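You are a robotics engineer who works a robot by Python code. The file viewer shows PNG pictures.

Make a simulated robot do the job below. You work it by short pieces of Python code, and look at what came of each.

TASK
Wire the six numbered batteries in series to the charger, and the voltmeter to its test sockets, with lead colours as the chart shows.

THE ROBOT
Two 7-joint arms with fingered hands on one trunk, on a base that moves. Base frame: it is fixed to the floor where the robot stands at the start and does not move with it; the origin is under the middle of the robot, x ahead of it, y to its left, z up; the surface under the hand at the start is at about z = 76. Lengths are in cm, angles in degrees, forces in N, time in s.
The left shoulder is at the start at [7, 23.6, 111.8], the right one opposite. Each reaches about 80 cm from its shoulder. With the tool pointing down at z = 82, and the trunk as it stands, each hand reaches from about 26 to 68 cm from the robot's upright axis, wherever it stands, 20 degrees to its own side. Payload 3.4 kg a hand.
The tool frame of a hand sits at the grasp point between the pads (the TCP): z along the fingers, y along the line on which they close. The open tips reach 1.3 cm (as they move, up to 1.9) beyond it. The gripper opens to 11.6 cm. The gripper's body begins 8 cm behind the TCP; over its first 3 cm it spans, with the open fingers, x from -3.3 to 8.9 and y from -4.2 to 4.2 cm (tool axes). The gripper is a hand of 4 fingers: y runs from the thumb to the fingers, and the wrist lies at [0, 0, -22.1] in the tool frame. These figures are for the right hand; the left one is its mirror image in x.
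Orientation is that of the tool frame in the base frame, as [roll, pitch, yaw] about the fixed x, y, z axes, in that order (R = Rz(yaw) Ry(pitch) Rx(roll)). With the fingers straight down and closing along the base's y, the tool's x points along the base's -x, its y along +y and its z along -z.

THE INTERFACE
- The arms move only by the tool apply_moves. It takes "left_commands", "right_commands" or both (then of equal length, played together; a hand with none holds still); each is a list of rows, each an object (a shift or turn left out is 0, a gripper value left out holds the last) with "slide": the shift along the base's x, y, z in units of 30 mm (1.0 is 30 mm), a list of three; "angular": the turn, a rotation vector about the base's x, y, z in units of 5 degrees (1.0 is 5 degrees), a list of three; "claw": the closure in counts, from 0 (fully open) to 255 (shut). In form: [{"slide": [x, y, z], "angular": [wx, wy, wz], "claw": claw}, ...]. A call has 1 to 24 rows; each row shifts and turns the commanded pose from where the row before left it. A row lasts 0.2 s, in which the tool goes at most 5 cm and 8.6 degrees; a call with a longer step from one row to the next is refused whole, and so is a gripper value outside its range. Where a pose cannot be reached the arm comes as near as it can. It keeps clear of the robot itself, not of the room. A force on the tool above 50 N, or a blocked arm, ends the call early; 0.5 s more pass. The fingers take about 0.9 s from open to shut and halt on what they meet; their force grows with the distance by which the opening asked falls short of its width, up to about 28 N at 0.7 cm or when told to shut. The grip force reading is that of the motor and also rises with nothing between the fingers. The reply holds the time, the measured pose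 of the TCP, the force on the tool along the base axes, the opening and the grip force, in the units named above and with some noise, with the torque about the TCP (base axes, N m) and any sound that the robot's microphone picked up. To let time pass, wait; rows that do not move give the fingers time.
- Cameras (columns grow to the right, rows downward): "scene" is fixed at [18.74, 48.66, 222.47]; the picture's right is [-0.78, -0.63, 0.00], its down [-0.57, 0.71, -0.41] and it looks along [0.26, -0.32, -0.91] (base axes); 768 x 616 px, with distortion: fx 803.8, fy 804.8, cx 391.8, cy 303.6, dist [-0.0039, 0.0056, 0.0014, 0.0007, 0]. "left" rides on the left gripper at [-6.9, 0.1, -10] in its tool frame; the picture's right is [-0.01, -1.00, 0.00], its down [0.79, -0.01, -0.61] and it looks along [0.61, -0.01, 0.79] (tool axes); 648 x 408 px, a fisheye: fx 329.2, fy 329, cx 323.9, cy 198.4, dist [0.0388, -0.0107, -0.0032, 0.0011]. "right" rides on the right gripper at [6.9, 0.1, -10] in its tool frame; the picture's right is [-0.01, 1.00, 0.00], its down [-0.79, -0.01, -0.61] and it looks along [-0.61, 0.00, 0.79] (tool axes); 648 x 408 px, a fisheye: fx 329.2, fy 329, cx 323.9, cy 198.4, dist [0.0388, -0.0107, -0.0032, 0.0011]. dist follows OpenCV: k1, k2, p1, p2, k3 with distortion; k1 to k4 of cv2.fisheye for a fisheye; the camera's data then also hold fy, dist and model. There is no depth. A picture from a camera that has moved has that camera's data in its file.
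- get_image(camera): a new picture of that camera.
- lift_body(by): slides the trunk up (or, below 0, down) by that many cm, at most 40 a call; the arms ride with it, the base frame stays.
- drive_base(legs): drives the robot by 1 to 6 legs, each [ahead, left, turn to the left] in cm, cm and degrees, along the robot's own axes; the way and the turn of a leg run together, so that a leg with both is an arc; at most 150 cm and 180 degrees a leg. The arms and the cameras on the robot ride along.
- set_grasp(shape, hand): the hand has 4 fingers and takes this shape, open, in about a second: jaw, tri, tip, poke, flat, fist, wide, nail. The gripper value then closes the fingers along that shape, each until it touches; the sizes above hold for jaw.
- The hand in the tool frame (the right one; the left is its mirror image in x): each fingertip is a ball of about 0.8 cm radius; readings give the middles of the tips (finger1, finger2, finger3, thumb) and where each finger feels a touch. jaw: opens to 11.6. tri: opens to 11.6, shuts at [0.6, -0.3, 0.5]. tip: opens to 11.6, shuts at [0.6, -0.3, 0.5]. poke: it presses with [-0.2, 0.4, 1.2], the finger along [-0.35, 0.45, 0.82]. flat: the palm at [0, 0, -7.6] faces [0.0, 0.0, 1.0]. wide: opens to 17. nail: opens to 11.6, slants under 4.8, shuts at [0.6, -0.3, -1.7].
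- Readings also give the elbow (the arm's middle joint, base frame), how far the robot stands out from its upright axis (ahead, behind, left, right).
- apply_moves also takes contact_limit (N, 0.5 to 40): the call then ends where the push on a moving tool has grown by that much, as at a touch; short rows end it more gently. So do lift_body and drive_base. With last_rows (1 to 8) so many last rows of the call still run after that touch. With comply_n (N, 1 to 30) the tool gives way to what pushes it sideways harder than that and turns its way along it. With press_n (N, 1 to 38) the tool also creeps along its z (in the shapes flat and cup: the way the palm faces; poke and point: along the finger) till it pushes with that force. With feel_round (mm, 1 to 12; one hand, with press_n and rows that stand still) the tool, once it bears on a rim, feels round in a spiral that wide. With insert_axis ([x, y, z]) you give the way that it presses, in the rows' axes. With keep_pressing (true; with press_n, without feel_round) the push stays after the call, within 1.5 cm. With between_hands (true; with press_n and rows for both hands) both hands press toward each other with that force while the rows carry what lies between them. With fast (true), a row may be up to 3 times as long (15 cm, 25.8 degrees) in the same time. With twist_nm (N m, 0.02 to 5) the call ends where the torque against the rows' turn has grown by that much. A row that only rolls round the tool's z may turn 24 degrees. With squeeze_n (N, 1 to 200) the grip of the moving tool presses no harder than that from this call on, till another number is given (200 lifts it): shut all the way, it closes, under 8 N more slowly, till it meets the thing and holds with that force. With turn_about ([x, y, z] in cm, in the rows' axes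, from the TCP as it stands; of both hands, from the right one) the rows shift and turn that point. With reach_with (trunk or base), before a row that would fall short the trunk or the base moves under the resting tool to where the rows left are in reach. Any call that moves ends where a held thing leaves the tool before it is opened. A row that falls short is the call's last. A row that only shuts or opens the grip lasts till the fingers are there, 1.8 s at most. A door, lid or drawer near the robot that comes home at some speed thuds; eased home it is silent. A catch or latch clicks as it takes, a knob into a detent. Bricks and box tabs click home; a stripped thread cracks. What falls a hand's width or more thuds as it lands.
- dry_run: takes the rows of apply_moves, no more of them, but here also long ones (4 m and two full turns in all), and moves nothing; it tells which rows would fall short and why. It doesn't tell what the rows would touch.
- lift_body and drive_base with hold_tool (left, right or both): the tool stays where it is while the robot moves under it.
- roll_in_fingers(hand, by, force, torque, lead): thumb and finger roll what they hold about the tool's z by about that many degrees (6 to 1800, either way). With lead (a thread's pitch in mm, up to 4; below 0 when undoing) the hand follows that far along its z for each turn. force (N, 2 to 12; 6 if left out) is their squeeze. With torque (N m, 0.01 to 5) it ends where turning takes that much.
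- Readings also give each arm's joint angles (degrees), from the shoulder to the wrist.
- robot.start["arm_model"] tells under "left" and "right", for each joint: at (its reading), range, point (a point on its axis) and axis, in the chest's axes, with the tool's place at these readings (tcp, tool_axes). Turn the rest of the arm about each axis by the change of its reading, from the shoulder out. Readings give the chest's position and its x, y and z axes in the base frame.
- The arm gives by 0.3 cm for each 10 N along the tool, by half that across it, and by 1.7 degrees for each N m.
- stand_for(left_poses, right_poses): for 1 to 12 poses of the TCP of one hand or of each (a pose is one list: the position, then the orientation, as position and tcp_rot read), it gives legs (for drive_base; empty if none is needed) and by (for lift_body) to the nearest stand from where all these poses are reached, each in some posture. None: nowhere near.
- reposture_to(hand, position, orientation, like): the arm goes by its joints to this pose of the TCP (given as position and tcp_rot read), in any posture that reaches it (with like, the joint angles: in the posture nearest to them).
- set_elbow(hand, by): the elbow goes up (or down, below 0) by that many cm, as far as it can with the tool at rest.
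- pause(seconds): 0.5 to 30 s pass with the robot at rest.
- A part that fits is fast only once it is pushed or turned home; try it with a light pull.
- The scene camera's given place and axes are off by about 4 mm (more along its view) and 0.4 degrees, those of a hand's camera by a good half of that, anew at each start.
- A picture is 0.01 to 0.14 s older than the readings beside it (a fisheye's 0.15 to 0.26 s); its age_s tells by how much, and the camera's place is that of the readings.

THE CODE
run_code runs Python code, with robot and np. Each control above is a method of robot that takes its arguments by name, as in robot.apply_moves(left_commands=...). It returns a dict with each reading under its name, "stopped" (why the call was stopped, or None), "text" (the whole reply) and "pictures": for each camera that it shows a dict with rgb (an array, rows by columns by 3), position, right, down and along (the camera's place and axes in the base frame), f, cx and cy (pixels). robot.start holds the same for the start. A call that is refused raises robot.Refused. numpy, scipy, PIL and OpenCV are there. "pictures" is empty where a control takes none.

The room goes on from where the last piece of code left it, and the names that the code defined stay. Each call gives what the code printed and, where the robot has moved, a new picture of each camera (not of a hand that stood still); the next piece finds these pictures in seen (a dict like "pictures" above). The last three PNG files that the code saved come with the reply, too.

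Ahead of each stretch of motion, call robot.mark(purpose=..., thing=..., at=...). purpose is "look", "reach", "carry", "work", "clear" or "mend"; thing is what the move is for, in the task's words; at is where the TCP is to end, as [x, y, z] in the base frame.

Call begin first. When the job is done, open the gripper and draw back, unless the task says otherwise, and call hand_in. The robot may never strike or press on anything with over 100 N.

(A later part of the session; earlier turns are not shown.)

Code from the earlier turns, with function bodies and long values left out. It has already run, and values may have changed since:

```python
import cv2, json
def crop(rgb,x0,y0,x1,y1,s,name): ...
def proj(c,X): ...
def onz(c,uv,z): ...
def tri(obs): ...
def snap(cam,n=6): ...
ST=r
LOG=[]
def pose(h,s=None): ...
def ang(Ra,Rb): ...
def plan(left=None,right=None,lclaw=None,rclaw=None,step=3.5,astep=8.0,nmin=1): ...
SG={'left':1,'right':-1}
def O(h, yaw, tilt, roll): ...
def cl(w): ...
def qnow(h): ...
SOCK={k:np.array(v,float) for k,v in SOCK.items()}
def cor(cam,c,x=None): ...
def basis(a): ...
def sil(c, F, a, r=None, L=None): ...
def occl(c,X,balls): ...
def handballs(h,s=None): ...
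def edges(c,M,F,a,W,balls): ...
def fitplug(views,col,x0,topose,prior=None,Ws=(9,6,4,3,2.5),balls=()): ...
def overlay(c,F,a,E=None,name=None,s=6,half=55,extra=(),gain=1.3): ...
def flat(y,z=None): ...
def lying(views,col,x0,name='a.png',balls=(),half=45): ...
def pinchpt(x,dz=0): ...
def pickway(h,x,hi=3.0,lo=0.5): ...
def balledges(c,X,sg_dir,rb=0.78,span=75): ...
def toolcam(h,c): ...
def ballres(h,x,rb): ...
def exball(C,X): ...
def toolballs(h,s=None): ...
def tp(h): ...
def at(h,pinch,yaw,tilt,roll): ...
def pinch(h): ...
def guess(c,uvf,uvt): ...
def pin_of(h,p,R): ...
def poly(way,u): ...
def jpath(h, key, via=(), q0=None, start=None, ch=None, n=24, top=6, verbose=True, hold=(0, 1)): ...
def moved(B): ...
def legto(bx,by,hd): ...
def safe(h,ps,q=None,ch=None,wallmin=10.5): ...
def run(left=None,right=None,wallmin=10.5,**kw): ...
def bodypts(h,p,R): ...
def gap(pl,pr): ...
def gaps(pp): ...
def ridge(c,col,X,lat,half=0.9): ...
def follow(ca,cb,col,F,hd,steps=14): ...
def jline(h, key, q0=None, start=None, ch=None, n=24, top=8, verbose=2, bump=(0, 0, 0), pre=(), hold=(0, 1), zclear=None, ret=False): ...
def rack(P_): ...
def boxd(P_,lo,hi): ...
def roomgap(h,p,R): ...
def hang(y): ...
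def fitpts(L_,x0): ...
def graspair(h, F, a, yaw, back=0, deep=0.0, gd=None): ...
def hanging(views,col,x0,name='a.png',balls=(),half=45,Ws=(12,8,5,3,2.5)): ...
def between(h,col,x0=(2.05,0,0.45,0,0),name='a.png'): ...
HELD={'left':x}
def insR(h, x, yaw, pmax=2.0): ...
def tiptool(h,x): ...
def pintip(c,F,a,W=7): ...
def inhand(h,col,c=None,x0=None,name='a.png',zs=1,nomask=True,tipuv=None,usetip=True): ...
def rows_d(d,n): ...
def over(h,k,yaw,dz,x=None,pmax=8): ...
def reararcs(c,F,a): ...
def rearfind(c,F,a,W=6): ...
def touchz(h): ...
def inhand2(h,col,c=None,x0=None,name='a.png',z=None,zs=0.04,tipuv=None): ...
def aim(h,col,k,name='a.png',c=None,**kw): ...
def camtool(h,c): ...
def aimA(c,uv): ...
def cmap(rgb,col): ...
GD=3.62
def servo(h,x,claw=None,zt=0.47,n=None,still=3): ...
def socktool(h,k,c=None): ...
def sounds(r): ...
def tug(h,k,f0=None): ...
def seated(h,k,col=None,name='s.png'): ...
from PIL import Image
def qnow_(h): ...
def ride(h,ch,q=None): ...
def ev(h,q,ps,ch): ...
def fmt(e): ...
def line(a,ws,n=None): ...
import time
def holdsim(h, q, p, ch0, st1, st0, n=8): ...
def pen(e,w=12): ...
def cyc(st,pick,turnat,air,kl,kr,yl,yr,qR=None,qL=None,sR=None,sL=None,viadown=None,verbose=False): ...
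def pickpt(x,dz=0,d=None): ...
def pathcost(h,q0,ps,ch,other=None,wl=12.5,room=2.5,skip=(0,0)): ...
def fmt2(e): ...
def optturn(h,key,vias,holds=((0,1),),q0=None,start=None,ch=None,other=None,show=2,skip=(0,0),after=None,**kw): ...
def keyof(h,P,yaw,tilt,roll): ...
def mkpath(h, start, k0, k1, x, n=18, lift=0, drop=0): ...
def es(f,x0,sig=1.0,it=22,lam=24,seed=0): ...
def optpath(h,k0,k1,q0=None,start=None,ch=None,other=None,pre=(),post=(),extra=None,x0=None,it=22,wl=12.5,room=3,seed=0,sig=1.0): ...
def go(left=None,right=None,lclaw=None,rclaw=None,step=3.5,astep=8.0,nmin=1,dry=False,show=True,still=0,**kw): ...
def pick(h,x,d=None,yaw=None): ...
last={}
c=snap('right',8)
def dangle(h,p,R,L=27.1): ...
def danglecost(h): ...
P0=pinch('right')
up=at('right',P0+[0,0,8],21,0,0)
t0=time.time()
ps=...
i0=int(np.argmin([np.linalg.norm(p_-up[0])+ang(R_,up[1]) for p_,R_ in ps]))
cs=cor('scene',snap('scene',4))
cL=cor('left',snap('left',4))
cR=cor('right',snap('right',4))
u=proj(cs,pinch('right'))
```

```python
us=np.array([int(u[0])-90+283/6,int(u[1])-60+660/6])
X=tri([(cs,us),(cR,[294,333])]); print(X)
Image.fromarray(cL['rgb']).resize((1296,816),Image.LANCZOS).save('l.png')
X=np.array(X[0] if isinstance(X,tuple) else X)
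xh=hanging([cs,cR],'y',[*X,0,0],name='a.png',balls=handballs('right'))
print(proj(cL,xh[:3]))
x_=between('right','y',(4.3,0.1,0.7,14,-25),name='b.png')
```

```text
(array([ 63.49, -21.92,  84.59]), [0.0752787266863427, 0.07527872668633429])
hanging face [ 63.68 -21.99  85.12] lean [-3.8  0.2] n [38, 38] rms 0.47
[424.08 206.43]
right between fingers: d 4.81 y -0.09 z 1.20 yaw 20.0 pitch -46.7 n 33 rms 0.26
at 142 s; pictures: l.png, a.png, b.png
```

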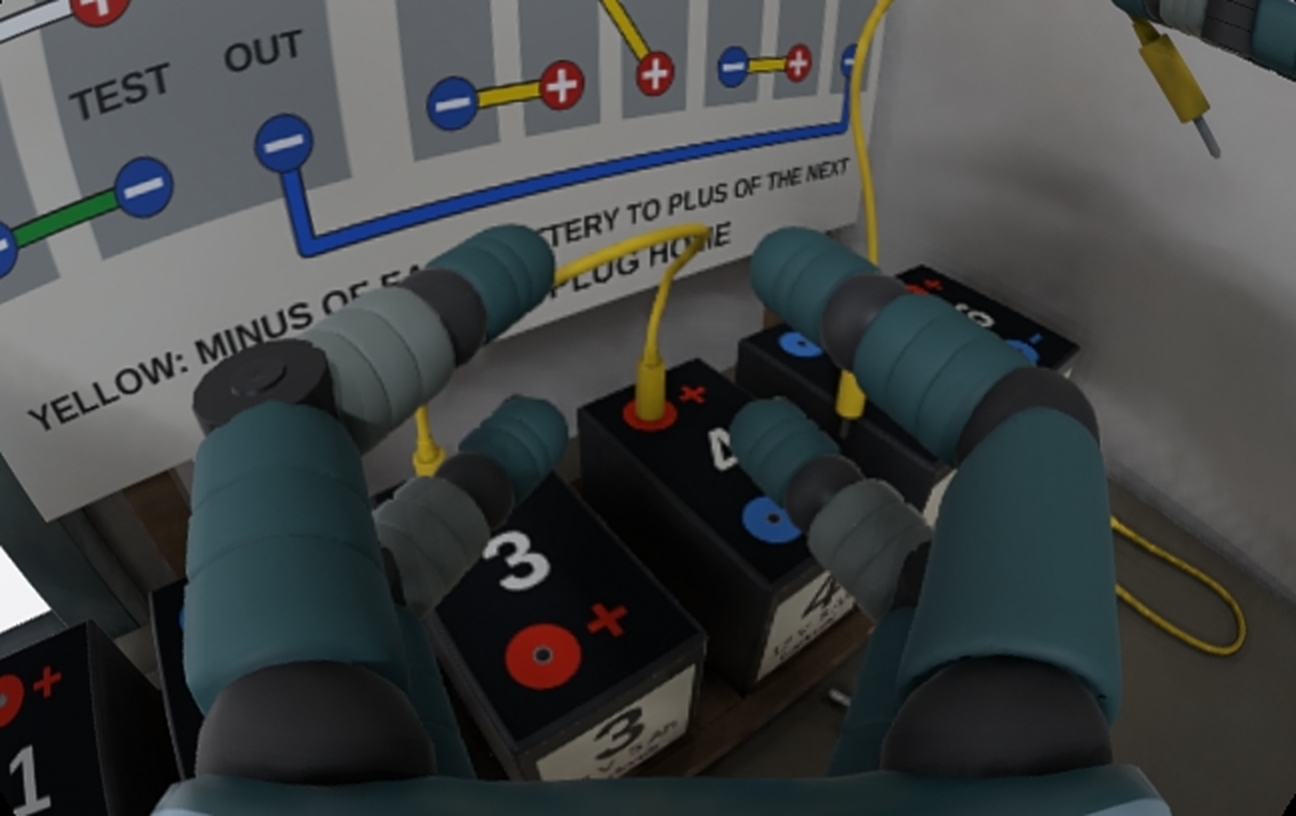

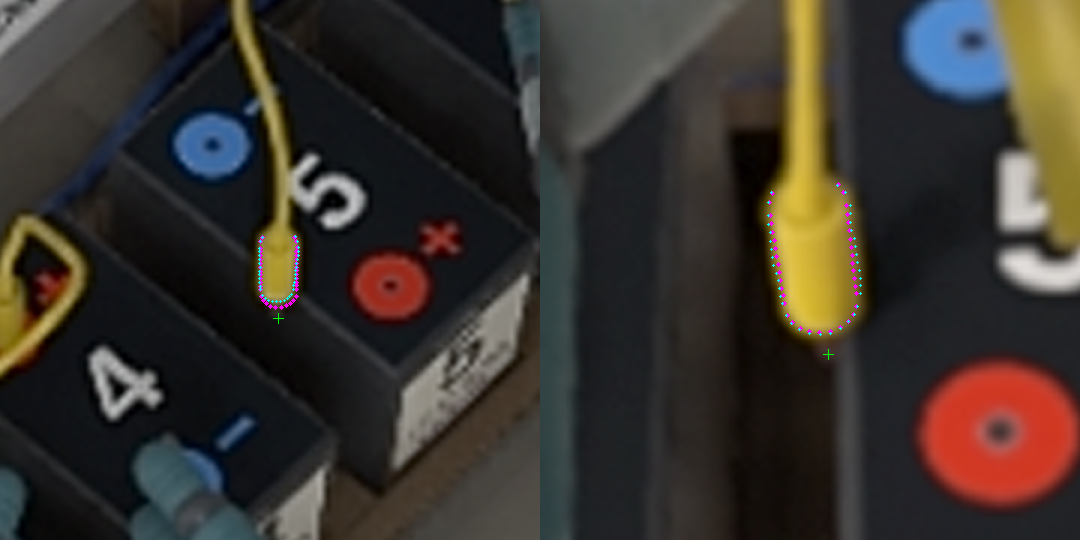

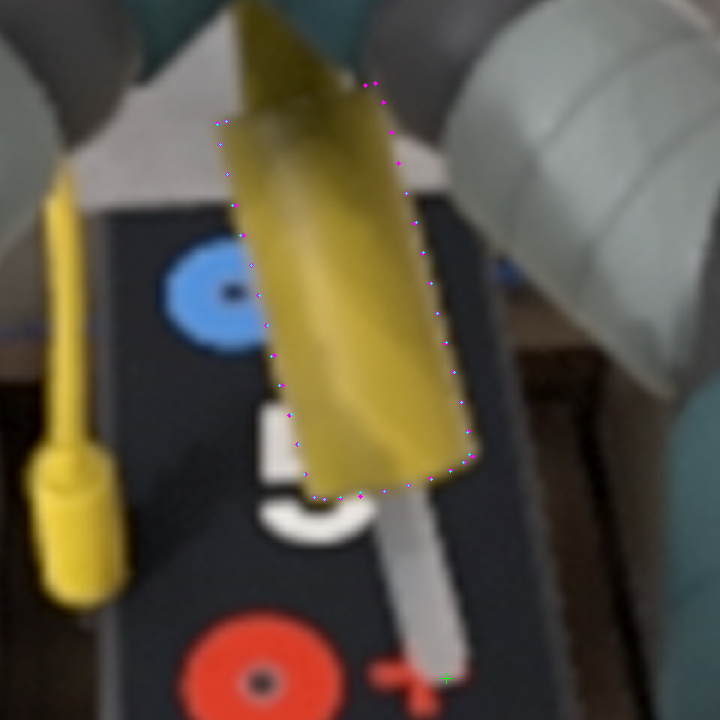

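```python
pR=pose('right'); wr=[(pR[0]+[0,0,5],pR[1])]
F=xh[:3]+[0,0,5]; wl=[graspair('left',F,np.array([0,0,-1.]),-38,back=4.5)]
out,pp,n=plan(wl,wr); print(gaps(pp).round(1))
robot.mark(purpose='reach',thing='free plug of the yellow lead',at=wl[-1][0].round(1).tolist())
r=run(wl,wr,step=3,still=4)
cL=cor('left',snap('left',4)); cR=cor('right',snap('right',4))
xh=hanging([cL,cR],'y',[*F,0,0],name='a.png',balls=handballs('right')+handballs('left'),Ws=(20,12,8,5,3,2.5))
```

```text
[10.4  8.7  8.   7.5  6.1]
 left q [  86    4 -115   86   -7  -80 -154] elb [ 52.  21. 109.] elb zmin 109 wall(elb,wrist) 65.1 38.6 wrist zmin 96 margin 18 err 0.0 dq 8
 right q [ 38  35 -27 117  25 -41 116] elb [  9. -24.  96.] elb zmin 94 wall(elb,wrist) 16.9 22.3 wrist zmin 107 margin 27 err 0.0 dq 2
t 144.3 stopped: None
  left p [59.6, -19.15, 95.53] rot [67.0, 89.8, 28.8] F [0.9, 0.4, -0.5] T [-0.01, -0.01, 0.04] w 3.28 gf 0.0
     q [85.3, 3.2, -114.5, 85.2, -7.8, -80.3, -154.6] elb [51.83, 20.24, 108.67] tips [[-1.88, 2.39, 0.57], [1.92, 2.43, 0.53], [1.92, -2.39, 0.52], [-1.84, -2.48, 0.52]]
  right p [56.39, -23.92, 112.09] rot [-83.3, -89.9, -105.0] F [0.3, 0.4, -0.7] T [-0.01, 0.03, -0.01] w 0.0 gf 15.9
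     q [37.9, 35.4, -27.0, 116.6, 24.4, -41.3, 116.7] elb [8.81, -24.37, 95.35] tips [[1.86, 0.63, 0.61], [-1.79, 0.46, 0.5], [-1.89, -0.39, 0.49], [1.85, -0.43, 0.53]]
    left_mean force: [0.37, -0.66, -0.15]
    right_mean force: [-0.17, 0.17, 0.05]
    left joints allow a turn about the tool's z of: [50.0, -310.0]
    right joints allow a turn about the tool's z of: [100.0, -360.0]
    stands out: [64.5, 26.3, 30.0, 46.0]
    chest position: [11.21, 20.37, 112.08]
hanging face [ 62.53 -22.84  89.77] lean [-6.5 -2.4] n [38, 38] rms 0.41
at 145 s; pictures: scene, right, left, a.png
```

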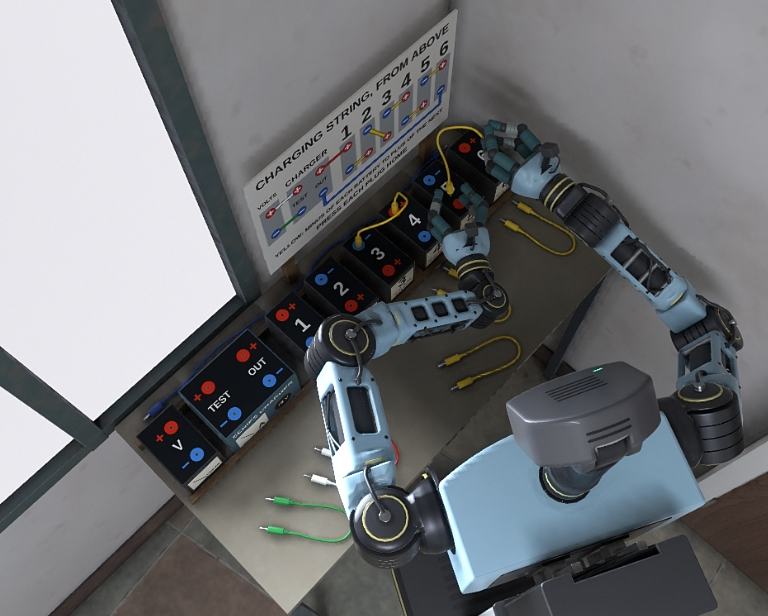

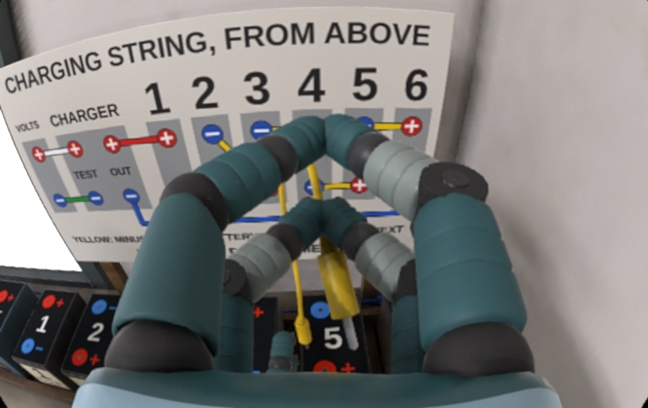

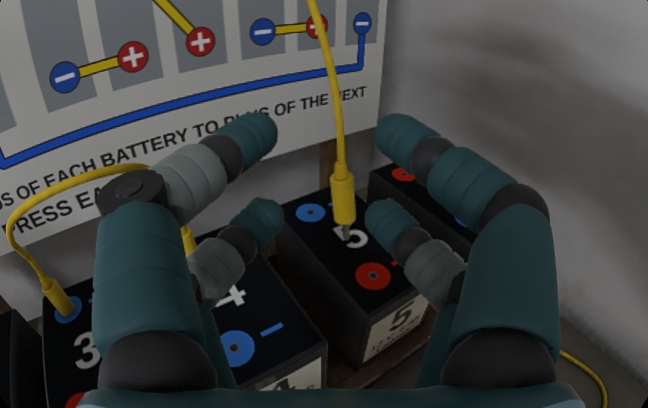

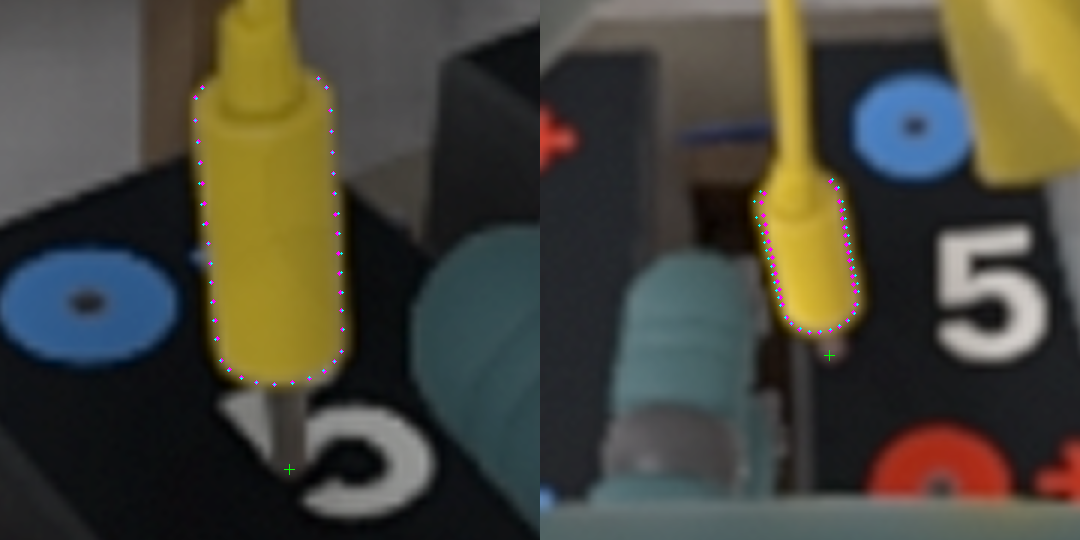

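```python
cL=cor('left',snap('left',4)); cR=cor('right',snap('right',4))
xh=hanging([cL,cR],'y',xh,name=None,balls=handballs('right')+handballs('left'))
F,a=hang(xh); w=graspair('left',F,a,-38)
r=run([w],None,lclaw=cl(2.2),step=1.8,still=3)
xb=between('left','y',(GD,0,0.47,0,0))
```

```text
hanging face [ 62.29 -23.18  89.93] lean [-6.7 -4.3] n [38, 38] rms 0.34
 left q [  83    0 -111   73   -6  -70 -150] elb [ 51.  19. 108.] elb zmin 108 wall(elb,wrist) 63.5 35.3 wrist zmin 96 margin 19 err 0.0 dq 4
t 148.6 stopped: None
  left p [62.65, -22.31, 95.52] rot [-110.0, 82.0, -147.9] F [0.8, -0.2, -0.2] T [0.0, -0.02, -0.03] w 2.21 gf 0.1
     q [83.2, 0.1, -110.5, 73.0, -5.8, -70.3, -150.4] elb [50.82, 19.02, 107.58] tips [[-1.93, 1.88, 0.47], [1.95, 1.86, 0.37], [1.92, -1.9, 0.41], [-1.89, -1.91, 0.52]]
    left_mean force: [0.35, -0.42, -0.44]
    right_mean force: [0.42, 0.18, -0.29]
    left joints allow a turn about the tool's z of: [50.0, -270.0]
    stands out: [68.7, 26.3, 29.6, 45.9]
    chest position: [11.22, 20.38, 112.08]
left between fingers: d 3.50 y -0.30 z 0.42 yaw -0.3 pitch 2.2 n 38 rms 0.19
at 149 s; pictures: scene, right, left, a.png
```

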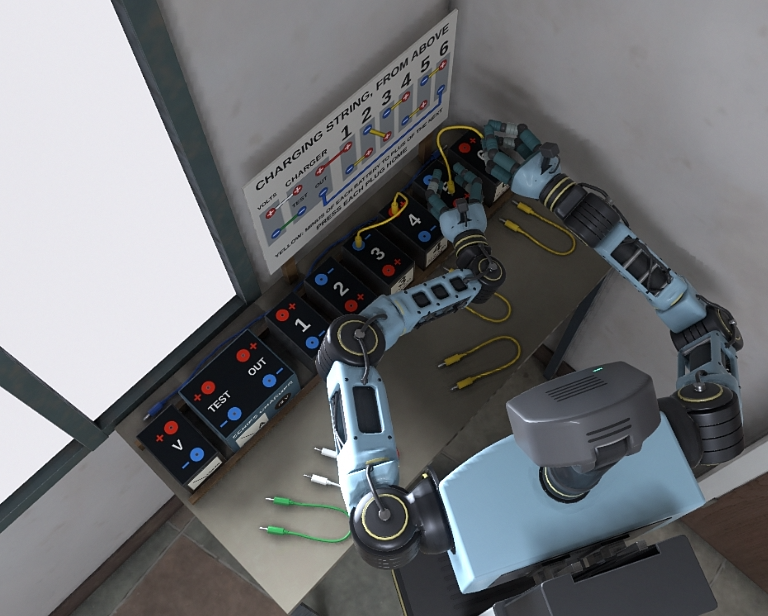

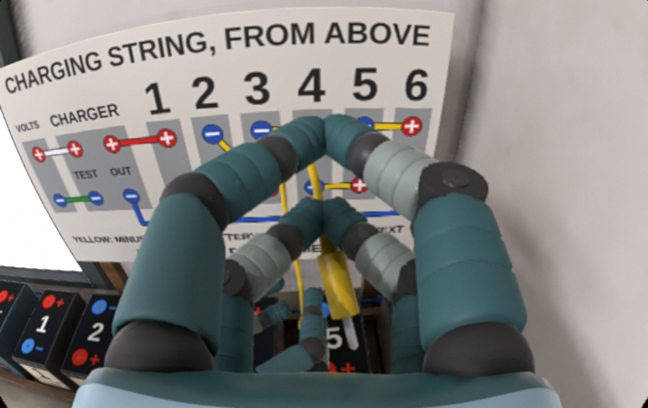

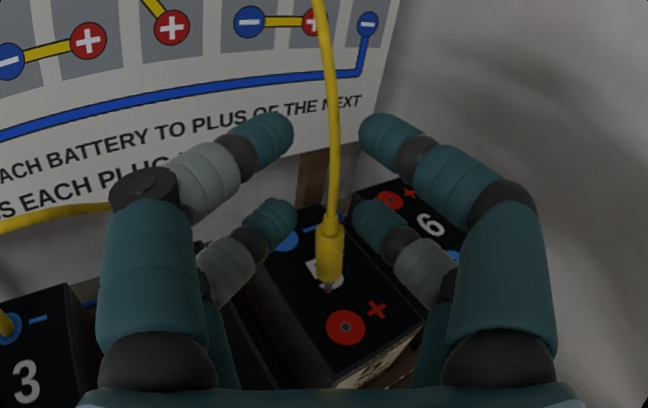

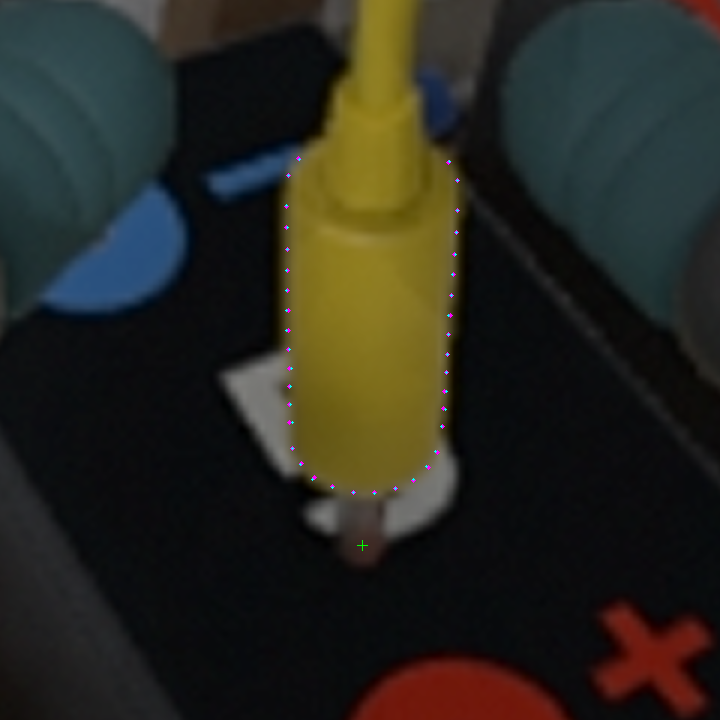

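```python
r=servo('left',xb,claw=255,still=5); print(r['left_fingertips'],r.get('left_touch'),r['left_gripper_force'])
x_=between('left','y',(GD,0,0.47,0,0),name='b.png')
HELD['left'],tc=inhand2('left','y',x0=x_)
```

```text
servo [-0.21 -0.2   0.17]
[[-1.9, 0.53, 0.49], [1.92, 0.52, 0.38], [1.84, -0.3, 0.36], [-1.95, -0.43, 0.41]] None 15.0
left between fingers: d 1.68 y -0.18 z -1.23 yaw 6.5 pitch -3.5 n 23 rms 1.06
left in hand: d 1.50 y -0.24 z 0.37 yaw 2.4 pitch -90.0 tip [ 1.9  -0.24 -2.73] (outline only [ 1.9  -0.24 -2.73] ) n 4 rms 2.92 rear shift -5.2 q 0.04 pin off [-4.    2.25] q 2.1
at 154 s; pictures: scene, right, left, b.png
```

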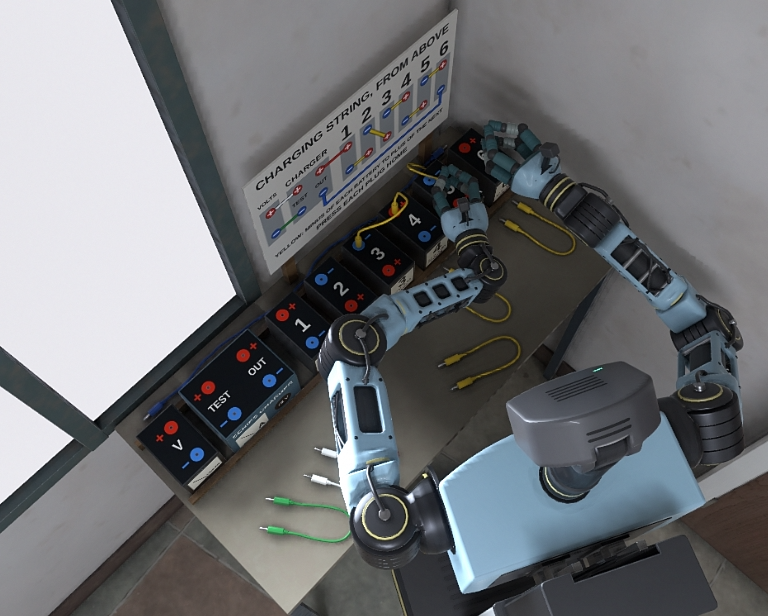

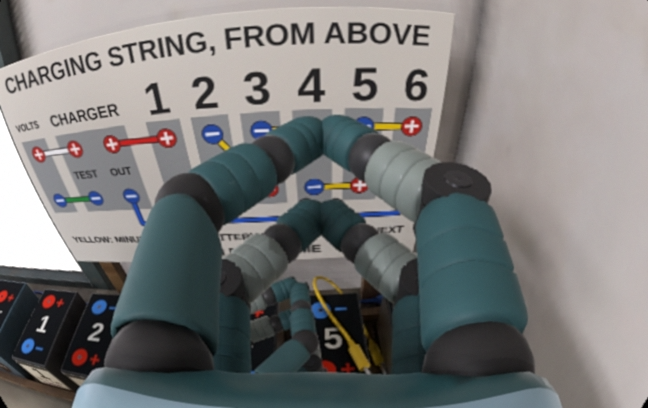

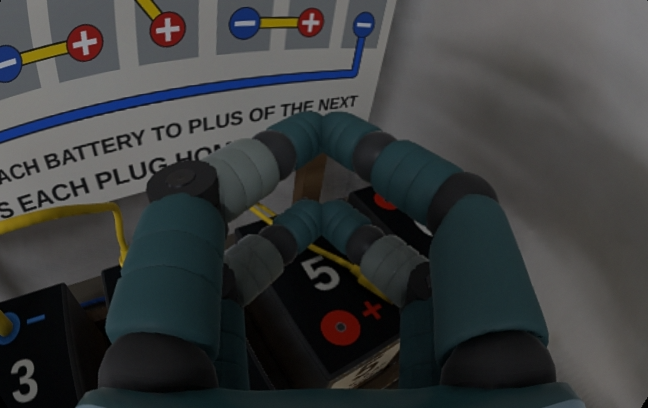

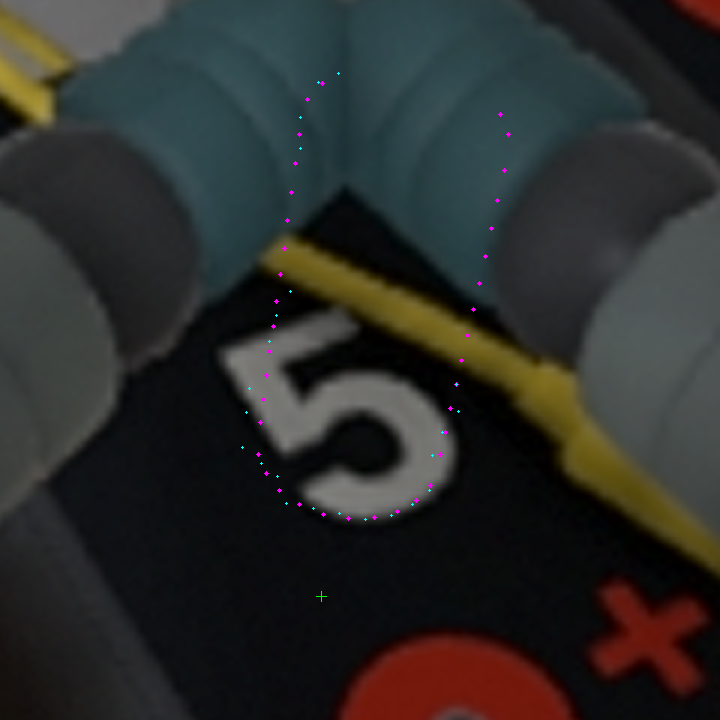

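```python
print(ST['text'])
cs=cor('scene',snap('scene',8)); cL=cor('left',snap('left',6)); cR=cor('right',snap('right',6))
u=proj(cs,[64,-26,85]); crop((255*(cs['rgb']/255.)**0.7).astype(np.uint8),int(u[0])-80,int(u[1])-70,int(u[0])+80,int(u[1])+70,7,'a.png')
crop((255*(cR['rgb']/255.)**0.7).astype(np.uint8),240,230,430,400,6,'b.png')
crop((255*(cL['rgb']/255.)**0.6).astype(np.uint8),200,150,480,390,4,'c.png')
```

```text
time: 153.1
left_position: [62.39, -22.52, 95.59]
left_tcp_rot: [-110.1, 81.9, -148.2]
left_ft_force: [1.1, -0.9, 0.8]
left_mean force: [0.13, 0.21, 0.09]
left_wrist_torque: [0.02, 0.0, -0.03]
left_width: 0.02
left_gripper_force: 15.0
left_shape: tip
left_fingertips: [[-1.9, 0.53, 0.49], [1.92, 0.52, 0.38], [1.84, -0.3, 0.36], [-1.95, -0.43, 0.41]]
left_joint angles: [83.3, -0.3, -110.4, 72.7, -5.7, -70.3, -150.6]
left_elbow: [51.0, 18.96, 107.94]
right_position: [56.39, -23.91, 112.09]
right_tcp_rot: [-73.0, -89.9, -115.1]
right_ft_force: [-0.6, 0.4, 0.3]
right_mean force: [0.17, 0.18, 0.27]
right_wrist_torque: [0.0, -0.02, -0.01]
right_width: 0.0
right_gripper_force: 15.3
right_shape: tip
right_fingertips: [[1.86, 0.6, 0.57], [-1.94, 0.45, 0.52], [-1.89, -0.39, 0.49], [1.89, -0.39, 0.43]]
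right_joint angles: [37.9, 35.4, -27.0, 116.6, 24.4, -41.3, 116.7]
right_elbow: [8.81, -24.37, 95.35]
left joints allow a turn about the tool's z of: [50.0, -270.0]
trunk travel left (down, up): [-62.8, 31.2]
robot x, y, heading: [10.59, 20.8, -33.6]
stands out: [68.6, 26.3, 29.6, 45.9]
chest position: [11.22, 20.38, 112.08]
chest axes: [[0.8331, -0.5531, -0.0031], [0.5531, 0.8331, 0.001], [0.002, -0.0025, 1.0]]
heard: thud
at 157 s; pictures: a.png, b.png, c.png
```

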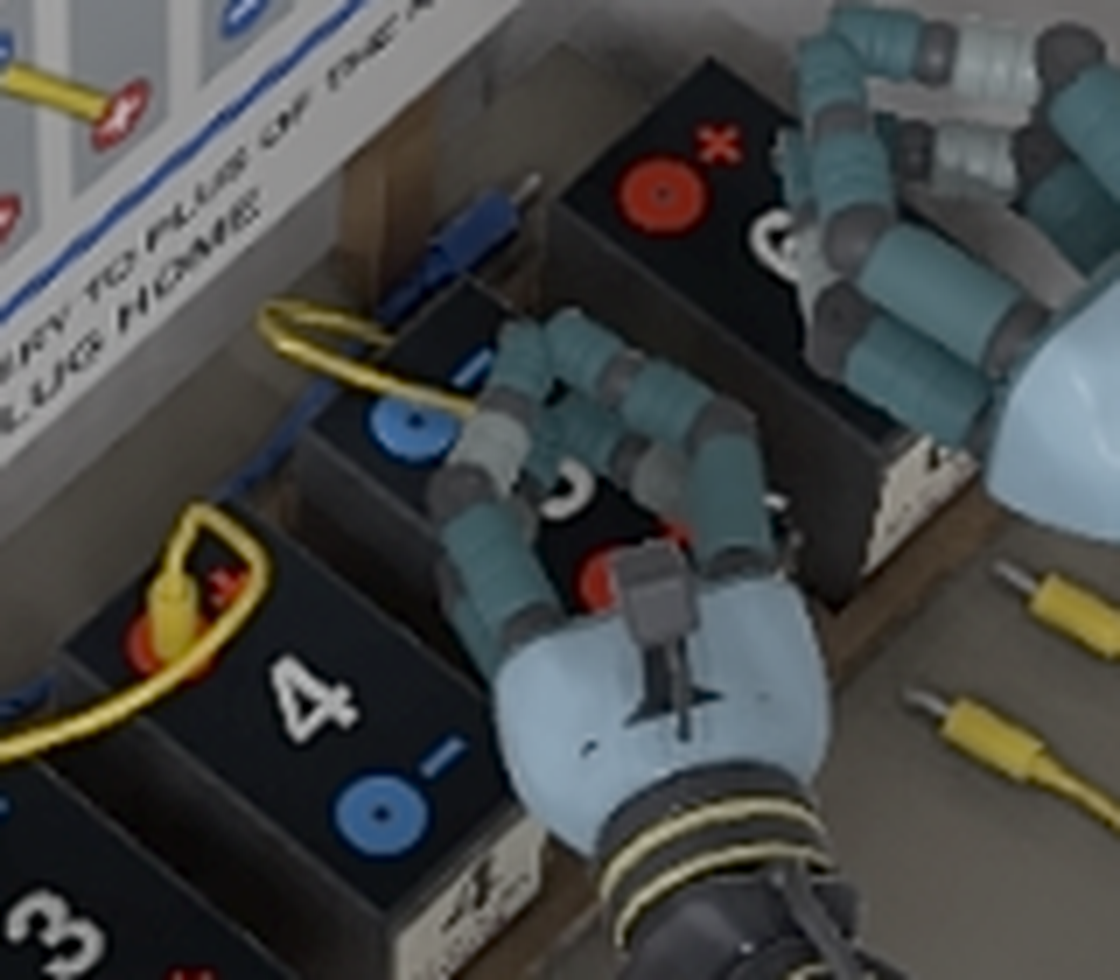

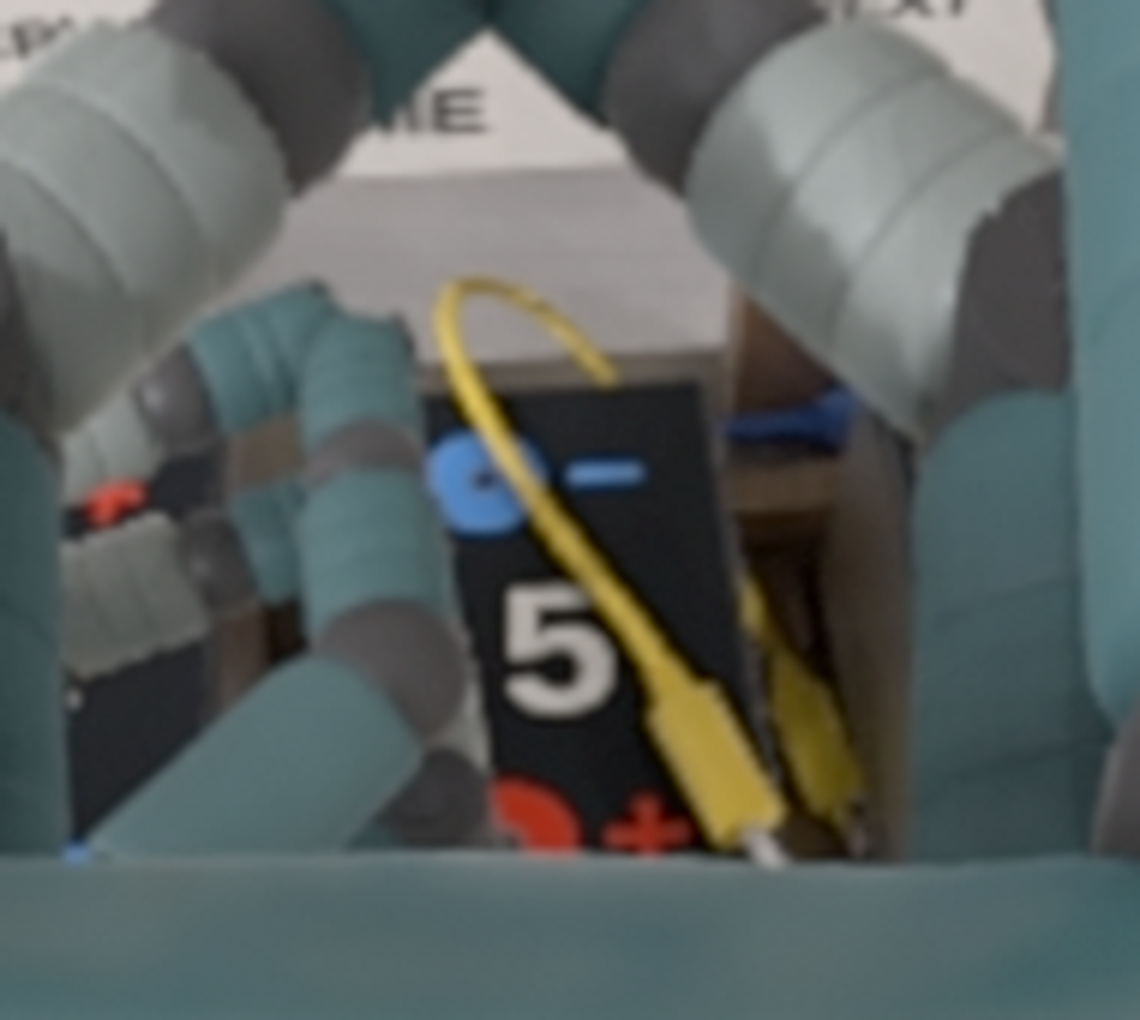

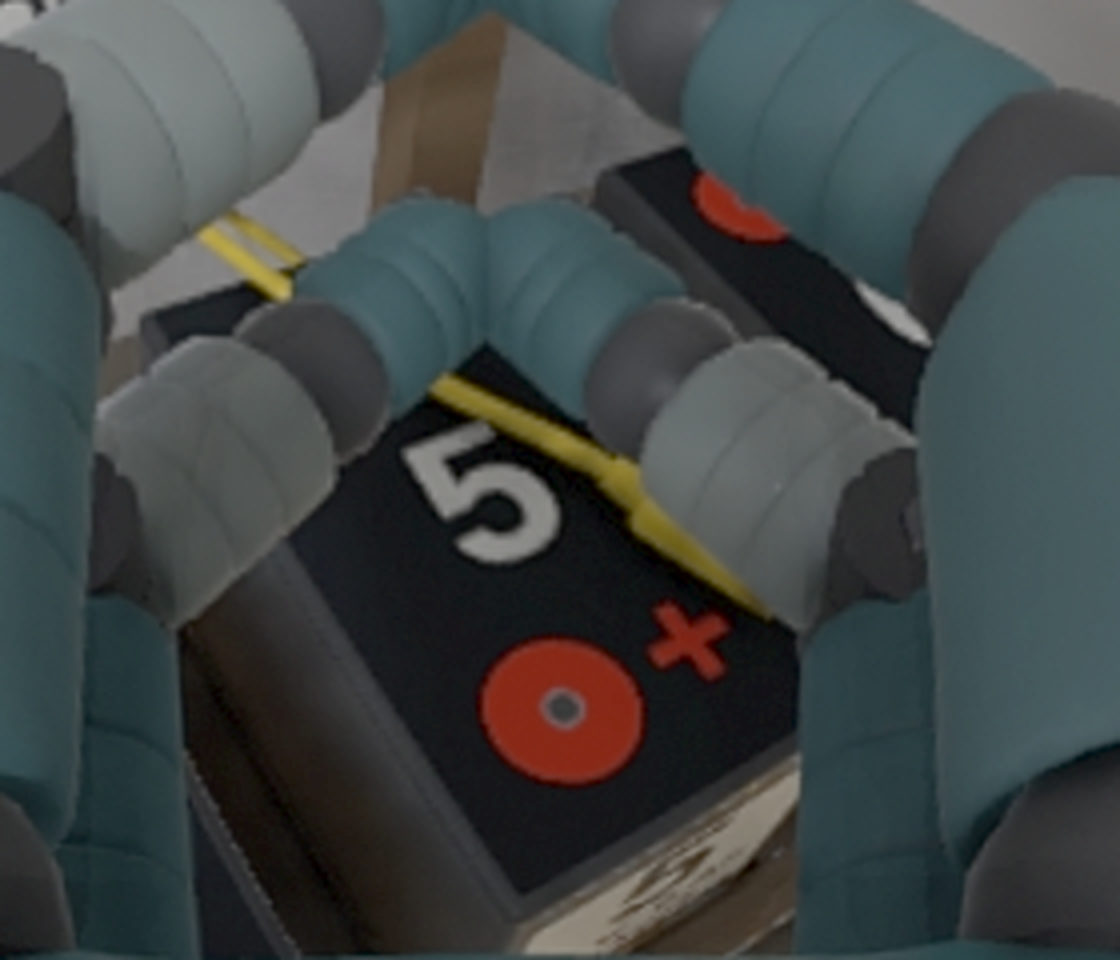

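```python
for L_ in LOG:
    s='%.1f'%L_['time']
    for h in ('left','right'):
        t=np.array(L_[h+'_fingertips']); fr=t[:,0]*SG[h]>0
        p_,R_=pose(h,L_); tl=np.degrees(np.arccos(np.clip(-R_[2,2],-1,1)))
        T=[x for x in (L_.get(h+'_touch') or []) if x]
        s+=' | %s %s z%.1f tilt%.0f f%.2f r%.2f tz%.2f gf%.0f F%.0f %s'%(h[0],L_[h+'_shape'],p_[2],tl,np.ptp(t[fr,1]),np.ptp(t[~fr,1]),t[:,2].mean(),L_[h+'_gripper_force'],np.linalg.norm(L_[h+'_ft_force']),np.mean(T,0).round(2) if T else '')
    print(s,sounds(L_),L_['stopped'] or '')
```

```text
4 tilt0 f12.57 r12.81 tz0.50 gf0 F0  | r nail z78.1 tilt0 f2.23 r1.24 tz-1.69 gf5 F0 [-1.85  0.   -1.46] [] 
26.4 | l tip z81.3 tilt0 f4.05 r4.00 tz0.41 gf0 F1  | r nail z81.5 tilt0 f2.23 r1.24 tz-1.69 gf5 F2 [-1.87  0.09 -1.52] [] 
28.6 | l tip z80.8 tilt0 f4.05 r4.00 tz0.46 gf0 F1  | r nail z81.1 tilt0 f2.29 r1.24 tz-1.71 gf5 F1 [-1.85 -0.02 -1.52] [] 
29.8 | l tip z77.7 tilt0 f4.05 r4.00 tz0.46 gf0 F1  | r nail z81.1 tilt0 f2.29 r1.24 tz-1.71 gf5 F1 [-1.82 -0.04 -1.5 ] [] 
30.8 | l tip z77.5 tilt0 f4.03 r4.09 tz0.38 gf0 F14 [-0.05 -0.07  1.3 ] | r nail z81.2 tilt0 f2.29 r1.24 tz-1.71 gf5 F0 [-1.85 -0.09 -1.5 ] [] 
32.1 | l tip z77.5 tilt0 f2.53 r1.91 tz0.40 gf0 F4 [1.82 0.01 1.1 ] | r nail z81.2 tilt0 f2.29 r1.24 tz-1.71 gf5 F1 [-1.8   0.   -1.51] [] 
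33.4 | l tip z77.7 tilt0 f2.03 r1.06 tz0.39 gf5 F8 [ 1.92 -0.07  0.64] | r nail z81.2 tilt0 f2.29 r1.24 tz-1.71 gf5 F1 [-1.86 -0.04 -1.5 ] [] 
35.0 | l tip z80.2 tilt0 f1.00 r1.21 tz0.35 gf12 F1  | r nail z81.2 tilt0 f2.29 r1.24 tz-1.71 gf5 F1 [-1.88 -0.01 -1.46] [] 
36.7 | l tip z78.5 tilt0 f4.33 r4.62 tz0.52 gf0 F1  | r nail z81.2 tilt0 f2.29 r1.24 tz-1.71 gf6 F0 [-1.84 -0.04 -1.46] [] 
38.8 | l tip z87.3 tilt0 f4.54 r4.62 tz0.51 gf0 F1  | r nail z96.2 tilt0 f2.29 r1.34 tz-1.73 gf5 F1 [-1.79 -0.04 -1.5 ] [] 
43.7 | l tip z87.2 tilt0 f4.54 r4.62 tz0.51 gf0 F1  | r nail z96.4 tilt0 f2.29 r1.32 tz-1.71 gf5 F1 [-1.74  0.01 -1.5 ] [] 
49.2 | l tip z87.2 tilt0 f4.54 r4.62 tz0.51 gf0 F0  | r nail z107.6 tilt90 f1.01 r1.23 tz-1.86 gf28 F0  [] 
52.4 | l tip z87.4 tilt0 f4.54 r4.62 tz0.51 gf0 F0  | r nail z107.7 tilt90 f1.01 r1.23 tz-1.86 gf28 F1  [] 
56.5 | l tip z92.1 tilt46 f5.32 r5.16 tz0.50 gf0 F1  | r nail z107.9 tilt90 f1.01 r1.23 tz-1.86 gf28 F1  [] 
59.6 | l tip z97.8 tilt90 f5.32 r5.16 tz0.50 gf0 F1  | r nail z108.0 tilt90 f1.01 r1.23 tz-1.86 gf28 F1  [] 
61.7 | l tip z97.1 tilt94 f5.32 r5.16 tz0.50 gf0 F1  | r nail z108.0 tilt90 f1.01 r1.23 tz-1.86 gf28 F1  [] 
63.2 | l tip z97.0 tilt94 f3.96 r3.81 tz0.41 gf0 F1  | r nail z108.0 tilt90 f1.01 r1.23 tz-1.86 gf29 F1  [] 
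63.8 | l tip z97.1 tilt94 f3.96 r3.81 tz0.41 gf0 F2  | r nail z108.0 tilt90 f1.01 r1.23 tz-1.86 gf28 F0  [] 
65.8 | l tip z97.1 tilt94 f1.94 r1.16 tz0.44 gf15 F1 [1.88 0.06 0.32] | r nail z108.0 tilt90 f1.01 r1.23 tz-1.86 gf28 F0  [] 
68.4 | l tip z91.6 tilt92 f1.94 r1.16 tz0.44 gf15 F1 [1.92 0.07 0.12] | r nail z98.9 tilt90 f1.01 r1.23 tz-1.86 gf28 F1  [] 
70.8 | l tip z90.1 tilt92 f1.94 r1.08 tz0.46 gf15 F3 [1.85 0.17 0.15] | r nail z98.9 tilt90 f1.01 r1.23 tz-1.86 gf28 F1  [] stopped in row 8 (left hand): the force on the tool changed by as much as was asked; the commanded pose now lies on the row's line, as far along as the tool got
71.5 | l tip z90.5 tilt92 f1.94 r1.08 tz0.46 gf15 F0 [1.83 0.18 0.18] | r nail z98.9 tilt90 f1.01 r1.23 tz-1.86 gf28 F1  [] 
74.1 | l tip z89.1 tilt92 f0.98 r1.08 tz0.36 gf11 F1  | r nail z98.9 tilt90 f1.01 r1.23 tz-1.86 gf28 F1  [] 
75.9 | l tip z98.3 tilt90 f0.96 r1.08 tz0.35 gf7 F1  | r nail z108.9 tilt90 f1.01 r1.23 tz-1.86 gf29 F0  [] 
77.7 | l tip z99.8 tilt90 f4.36 r4.56 tz0.52 gf0 F1  | r nail z108.9 tilt90 f1.01 r1.23 tz-1.86 gf28 F0  [] 
78.9 | l tip z99.9 tilt90 f3.43 r3.50 tz0.39 gf0 F1  | r nail z108.9 tilt90 f1.01 r1.23 tz-1.86 gf28 F1  [] 
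81.4 | l tip z99.9 tilt90 f1.70 r1.11 tz0.55 gf9 F0 [1.98 0.02 0.5 ] | r nail z108.9 tilt90 f1.01 r1.23 tz-1.86 gf28 F1  [] 
83.1 | l tip z93.0 tilt98 f1.70 r1.11 tz0.54 gf15 F13 [ 1.98 -0.02  0.48] | r nail z100.8 tilt90 f1.01 r1.23 tz-1.86 gf28 F13  [] 
84.4 | l tip z92.7 tilt98 f1.70 r1.01 tz0.54 gf14 F1 [2.01 0.   0.52] | r nail z95.9 tilt90 f1.01 r1.23 tz-1.86 gf28 F1  [] 
85.0 | l tip z92.3 tilt98 f1.70 r1.01 tz0.54 gf15 F1 [ 1.99 -0.03  0.51] | r nail z95.9 tilt90 f1.01 r1.23 tz-1.86 gf28 F0  [] 
85.5 | l tip z92.3 tilt98 f1.70 r1.01 tz0.54 gf15 F1 [ 1.97 -0.02  0.48] | r nail z96.0 tilt90 f1.01 r1.23 tz-1.86 gf28 F1  [] 
87.3 | l tip z91.5 tilt98 f1.70 r1.01 tz0.54 gf15 F3 [ 1.96 -0.02  0.48] | r nail z96.0 tilt90 f1.01 r1.23 tz-1.86 gf28 F1  [] 
88.9 | l tip z91.0 tilt98 f1.70 r1.01 tz0.54 gf15 F10 [ 1.94 -0.02  0.46] | r nail z96.1 tilt90 f1.01 r1.23 tz-1.86 gf28 F1  [] 
90.7 | l tip z90.2 tilt99 f1.70 r1.01 tz0.54 gf15 F17 [ 1.97 -0.03  0.52] | r nail z96.1 tilt90 f1.01 r1.23 tz-1.86 gf28 F1  ['heard: snap'] 
91.9 | l tip z90.4 tilt98 f1.70 r1.01 tz0.54 gf15 F5 [ 1.94 -0.01  0.5 ] | r nail z96.0 tilt90 f1.01 r1.23 tz-1.86 gf28 F1  [] 
93.7 | l tip z90.8 tilt98 f1.70 r1.09 tz0.54 gf7 F2 [ 2.17 -0.09  0.54] | r nail z96.0 tilt90 f1.01 r1.23 tz-1.86 gf28 F2  [] 
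95.4 | l tip z90.8 tilt98 f4.82 r4.87 tz0.54 gf0 F1  | r nail z96.1 tilt90 f1.01 r1.23 tz-1.86 gf28 F1  [] 
96.9 | l tip z96.9 tilt90 f4.82 r4.87 tz0.54 gf0 F1  | r nail z96.1 tilt90 f1.01 r1.23 tz-1.86 gf28 F1  [] 
98.3 | l tip z96.9 tilt90 f4.82 r4.87 tz0.54 gf0 F1  | r nail z91.3 tilt90 f1.01 r1.23 tz-1.86 gf28 F0  [] 
98.8 | l tip z96.9 tilt90 f4.82 r4.87 tz0.54 gf0 F1  | r nail z91.3 tilt90 f1.01 r1.23 tz-1.86 gf28 F2  [] 
100.1 | l tip z96.9 tilt90 f4.82 r4.87 tz0.54 gf0 F0  | r nail z90.6 tilt90 f1.01 r1.23 tz-1.86 gf28 F1  [] 
101.8 | l tip z96.9 tilt90 f4.82 r4.87 tz0.54 gf0 F1  | r nail z90.2 tilt90 f1.01 r1.23 tz-1.86 gf28 F2  [] stopped in row 6 (right hand): the force on the tool changed by as much as was asked; the commanded pose now lies on the row's line, as far along as the tool got
102.5 | l tip z96.9 tilt90 f4.82 r4.87 tz0.54 gf0 F1  | r nail z90.2 tilt90 f1.01 r1.23 tz-1.86 gf28 F2  [] 
104.7 | l tip z96.9 tilt90 f4.82 r4.87 tz0.54 gf0 F1  | r nail z89.7 tilt90 f1.01 r1.23 tz-1.86 gf28 F3  [] stopped in row 9 (right hand): the force on the tool changed by as much as was asked; the commanded pose now lies on the row's line, as far along as the tool got
105.7 | l tip z96.9 tilt90 f4.82 r4.87 tz0.54 gf0 F1  | r nail z89.7 tilt90 f4.62 r4.54 tz-1.73 gf0 F1  [] 
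106.6 | l tip z96.9 tilt90 f4.82 r4.87 tz0.54 gf0 F1  | r tip z89.7 tilt90 f12.96 r12.87 tz0.52 gf0 F1  [] 
109.1 | l tip z96.9 tilt90 f4.82 r4.87 tz0.54 gf0 F1  | r tip z91.5 tilt90 f3.90 r3.93 tz0.49 gf0 F1  [] 
111.3 | l tip z96.9 tilt90 f4.82 r4.87 tz0.54 gf0 F1  | r tip z91.7 tilt90 f1.86 r1.28 tz0.52 gf8 F1 [-2.16  0.05  0.64] [] 
113.7 | l tip z97.0 tilt90 f4.82 r4.87 tz0.54 gf0 F0  | r tip z90.4 tilt91 f1.67 r1.01 tz0.56 gf15 F19 [-1.93 -0.04  0.55] ['heard: snap'] 
115.0 | l tip z97.0 tilt90 f4.82 r4.87 tz0.54 gf0 F1  | r tip z90.8 tilt90 f1.67 r1.01 tz0.56 gf15 F2 [-2.12 -0.01  0.58] [] 
116.1 | l tip z96.9 tilt90 f4.82 r4.87 tz0.54 gf0 F1  | r tip z90.9 tilt90 f4.60 r4.66 tz0.51 gf0 F1  [] 
117.5 | l tip z96.9 tilt90 f4.82 r4.87 tz0.54 gf0 F1  | r tip z92.9 tilt90 f4.60 r4.71 tz0.53 gf0 F0  [] 
119.3 | l tip z96.9 tilt90 f4.82 r4.87 tz0.54 gf0 F0  | r tip z93.0 tilt90 f4.60 r4.71 tz0.53 gf0 F1  [] 
123.0 | l tip z96.9 tilt90 f4.82 r4.87 tz0.54 gf0 F1  | r tip z86.0 tilt32 f4.01 r3.96 tz0.54 gf0 F1  [] 
126.2 | l tip z96.9 tilt90 f4.82 r4.87 tz0.54 gf0 F1  | r tip z81.7 tilt0 f4.01 r3.96 tz0.54 gf0 F1  [] 
127.2 | l tip z96.9 tilt90 f4.82 r4.87 tz0.54 gf0 F0  | r tip z77.5 tilt0 f4.01 r3.96 tz0.54 gf0 F1  [] 
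128.0 | l tip z97.0 tilt90 f4.82 r4.87 tz0.54 gf0 F2  | r tip z77.4 tilt0 f4.01 r3.96 tz0.54 gf0 F4 [-0.01  0.01  1.36] [] 
129.8 | l tip z96.9 tilt90 f4.82 r4.87 tz0.54 gf0 F1  | r tip z77.6 tilt0 f1.39 r1.06 tz0.59 gf14 F4 [-1.83 -0.62  1.4 ] [] 
131.7 | l tip z96.9 tilt90 f4.82 r4.87 tz0.54 gf0 F1  | r tip z85.4 tilt0 f1.31 r1.06 tz0.59 gf16 F1  [] 
135.5 | l tip z96.9 tilt90 f4.82 r4.87 tz0.54 gf0 F0  | r tip z110.3 tilt46 f1.31 r1.06 tz0.59 gf15 F1  [] 
139.5 | l tip z96.9 tilt90 f4.82 r4.87 tz0.54 gf0 F1  | r tip z107.2 tilt90 f0.87 r1.06 tz0.57 gf15 F1  [] 
144.3 | l tip z95.5 tilt90 f4.82 r4.87 tz0.54 gf0 F1  | r tip z112.1 tilt90 f0.85 r1.06 tz0.53 gf16 F1  [] 
148.6 | l tip z95.5 tilt87 f3.76 r3.79 tz0.44 gf0 F1  | r tip z112.1 tilt90 f0.85 r1.06 tz0.53 gf15 F0  [] 
153.1 | l tip z95.6 tilt87 f0.82 r0.96 tz0.41 gf15 F2  | r tip z112.1 tilt90 f0.84 r0.99 tz0.50 gf15 F1  ['heard: thud']
at 157 s; pictures: none, as the robot has not moved
```

```python
cs=cor('scene',snap('scene',8)); cL=cor('left',snap('left',6)); cR=cor('right',snap('right',6))
def gen(y):
    a=np.array([np.cos(np.radians(y[3]))*np.cos(np.radians(y[4])),np.sin(np.radians(y[3]))*np.cos(np.radians(y[4])),np.sin(np.radians(y[4]))]); return np.array(y[:3]),a
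def anyplug(views,col,x0,name='a.png',balls=(),sd=(2,2,2,20,15),half=45,Ws=(8,5,3,2.5)):
    x0=np.array(x0,float); x,E,s=fitplug(views,col,x0,gen,prior=lambda y:(y-x0)/np.array(sd),balls=balls,Ws=Ws); F,a=gen(x)
    print('plug face',F,'heading %.1f rise %.1f'%tuple(x[3:]),'n',[len(e[0]) for e in E],'rms %.2f'%(0.6*np.sqrt(np.mean(s.fun**2))))
    if name: Image.fromarray(np.hstack([overlay(c_,F,a,e,half=half,gain=1.5) for c_,e in zip(views,E)])).save(name)
    return x
f0=onz(cR,[240+750/6,230+832/6],85.62); r0=onz(cR,[240+685/6,230+695/6],85.62); print(f0,r0,np.linalg.norm(f0-r0))
xa=anyplug([cR,cL],'y',[*f0,np.degrees(np.arctan2(*(f0-r0)[1::-1])),0],balls=handballs('left')+handballs('right'),sd=(1,1,0.3,10,5))
# cord points: right-camera pixels matched against the yellow mask in the scene and left pictures
def cordpts(c0,uvs,others,col='y',zr=(76,95)):
    out=[]
    for uv in uvs:
        zs=np.arange(*zr,0.05); X=np.array([onz(c0,uv,z) for z in zs]); row=[]
        for c_ in others:
            m=cmap(c_['rgb'],col); p=proj(c_,X); v=cv2.remap(m.astype(np.float32),p[:,0].astype(np.float32)[None],p[:,1].astype(np.float32)[None],cv2.INTER_LINEAR)[0]
            i=np.argmax(v); row.append((X[i].round(2).tolist(),round(float(v[i]))))
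        print(np.round(uv,1),row)
cordpts(cR,[(240+a/6,230+b/6) for a,b in [(640,640),(590,580),(540,510),(490,430),(450,350),(445,310),(480,285),(540,315),(600,370)]],[cs,cL],zr=(82,92))
B=onz(cR,[240+835/6,230+805/6],78); print('B face at z=78',B)
```

```text
[ 60.16 -28.78  85.62] [ 63.1  -28.21  85.62] 2.9969074393698287
plug face [ 59.26 -28.13  88.72] heading -171.0 rise 19.4 n [36, 0] rms 1.08
[346.7 336.7] [([63.39, -27.33, 87.5], -3), ([64.19, -27.55, 86.0], 52)]
[338.3 326.7] [([66.74, -27.1, 84.1], 0), ([65.64, -26.87, 86.0], 54)]
[330. 315.] [([67.93, -26.27, 85.1], 19), ([69.48, -26.53, 82.65], 0)]
[321.7 301.7] [([69.58, -25.51, 85.75], 35), ([65.31, -25.0, 91.9], 6)]
[315.  288.3] [([71.92, -24.99, 85.5], 46), ([71.81, -24.98, 85.65], 91)]
[314.2 281.7] [([73.4, -25.05, 85.0], 60), ([75.78, -25.25, 82.0], 4)]
[320.  277.5] [([73.55, -25.85, 85.55], 41), ([76.42, -26.18, 82.0], 3)]
[330.  282.5] [([74.63, -27.34, 82.85], 42), ([74.79, -27.37, 82.65], 66)]
[340.  291.7] [([73.47, -28.56, 82.0], 20), ([68.18, -27.42, 89.25], 9)]
B face at z=78 [ 63.56 -32.13  78.  ]
at 160 s; pictures: a.png
```

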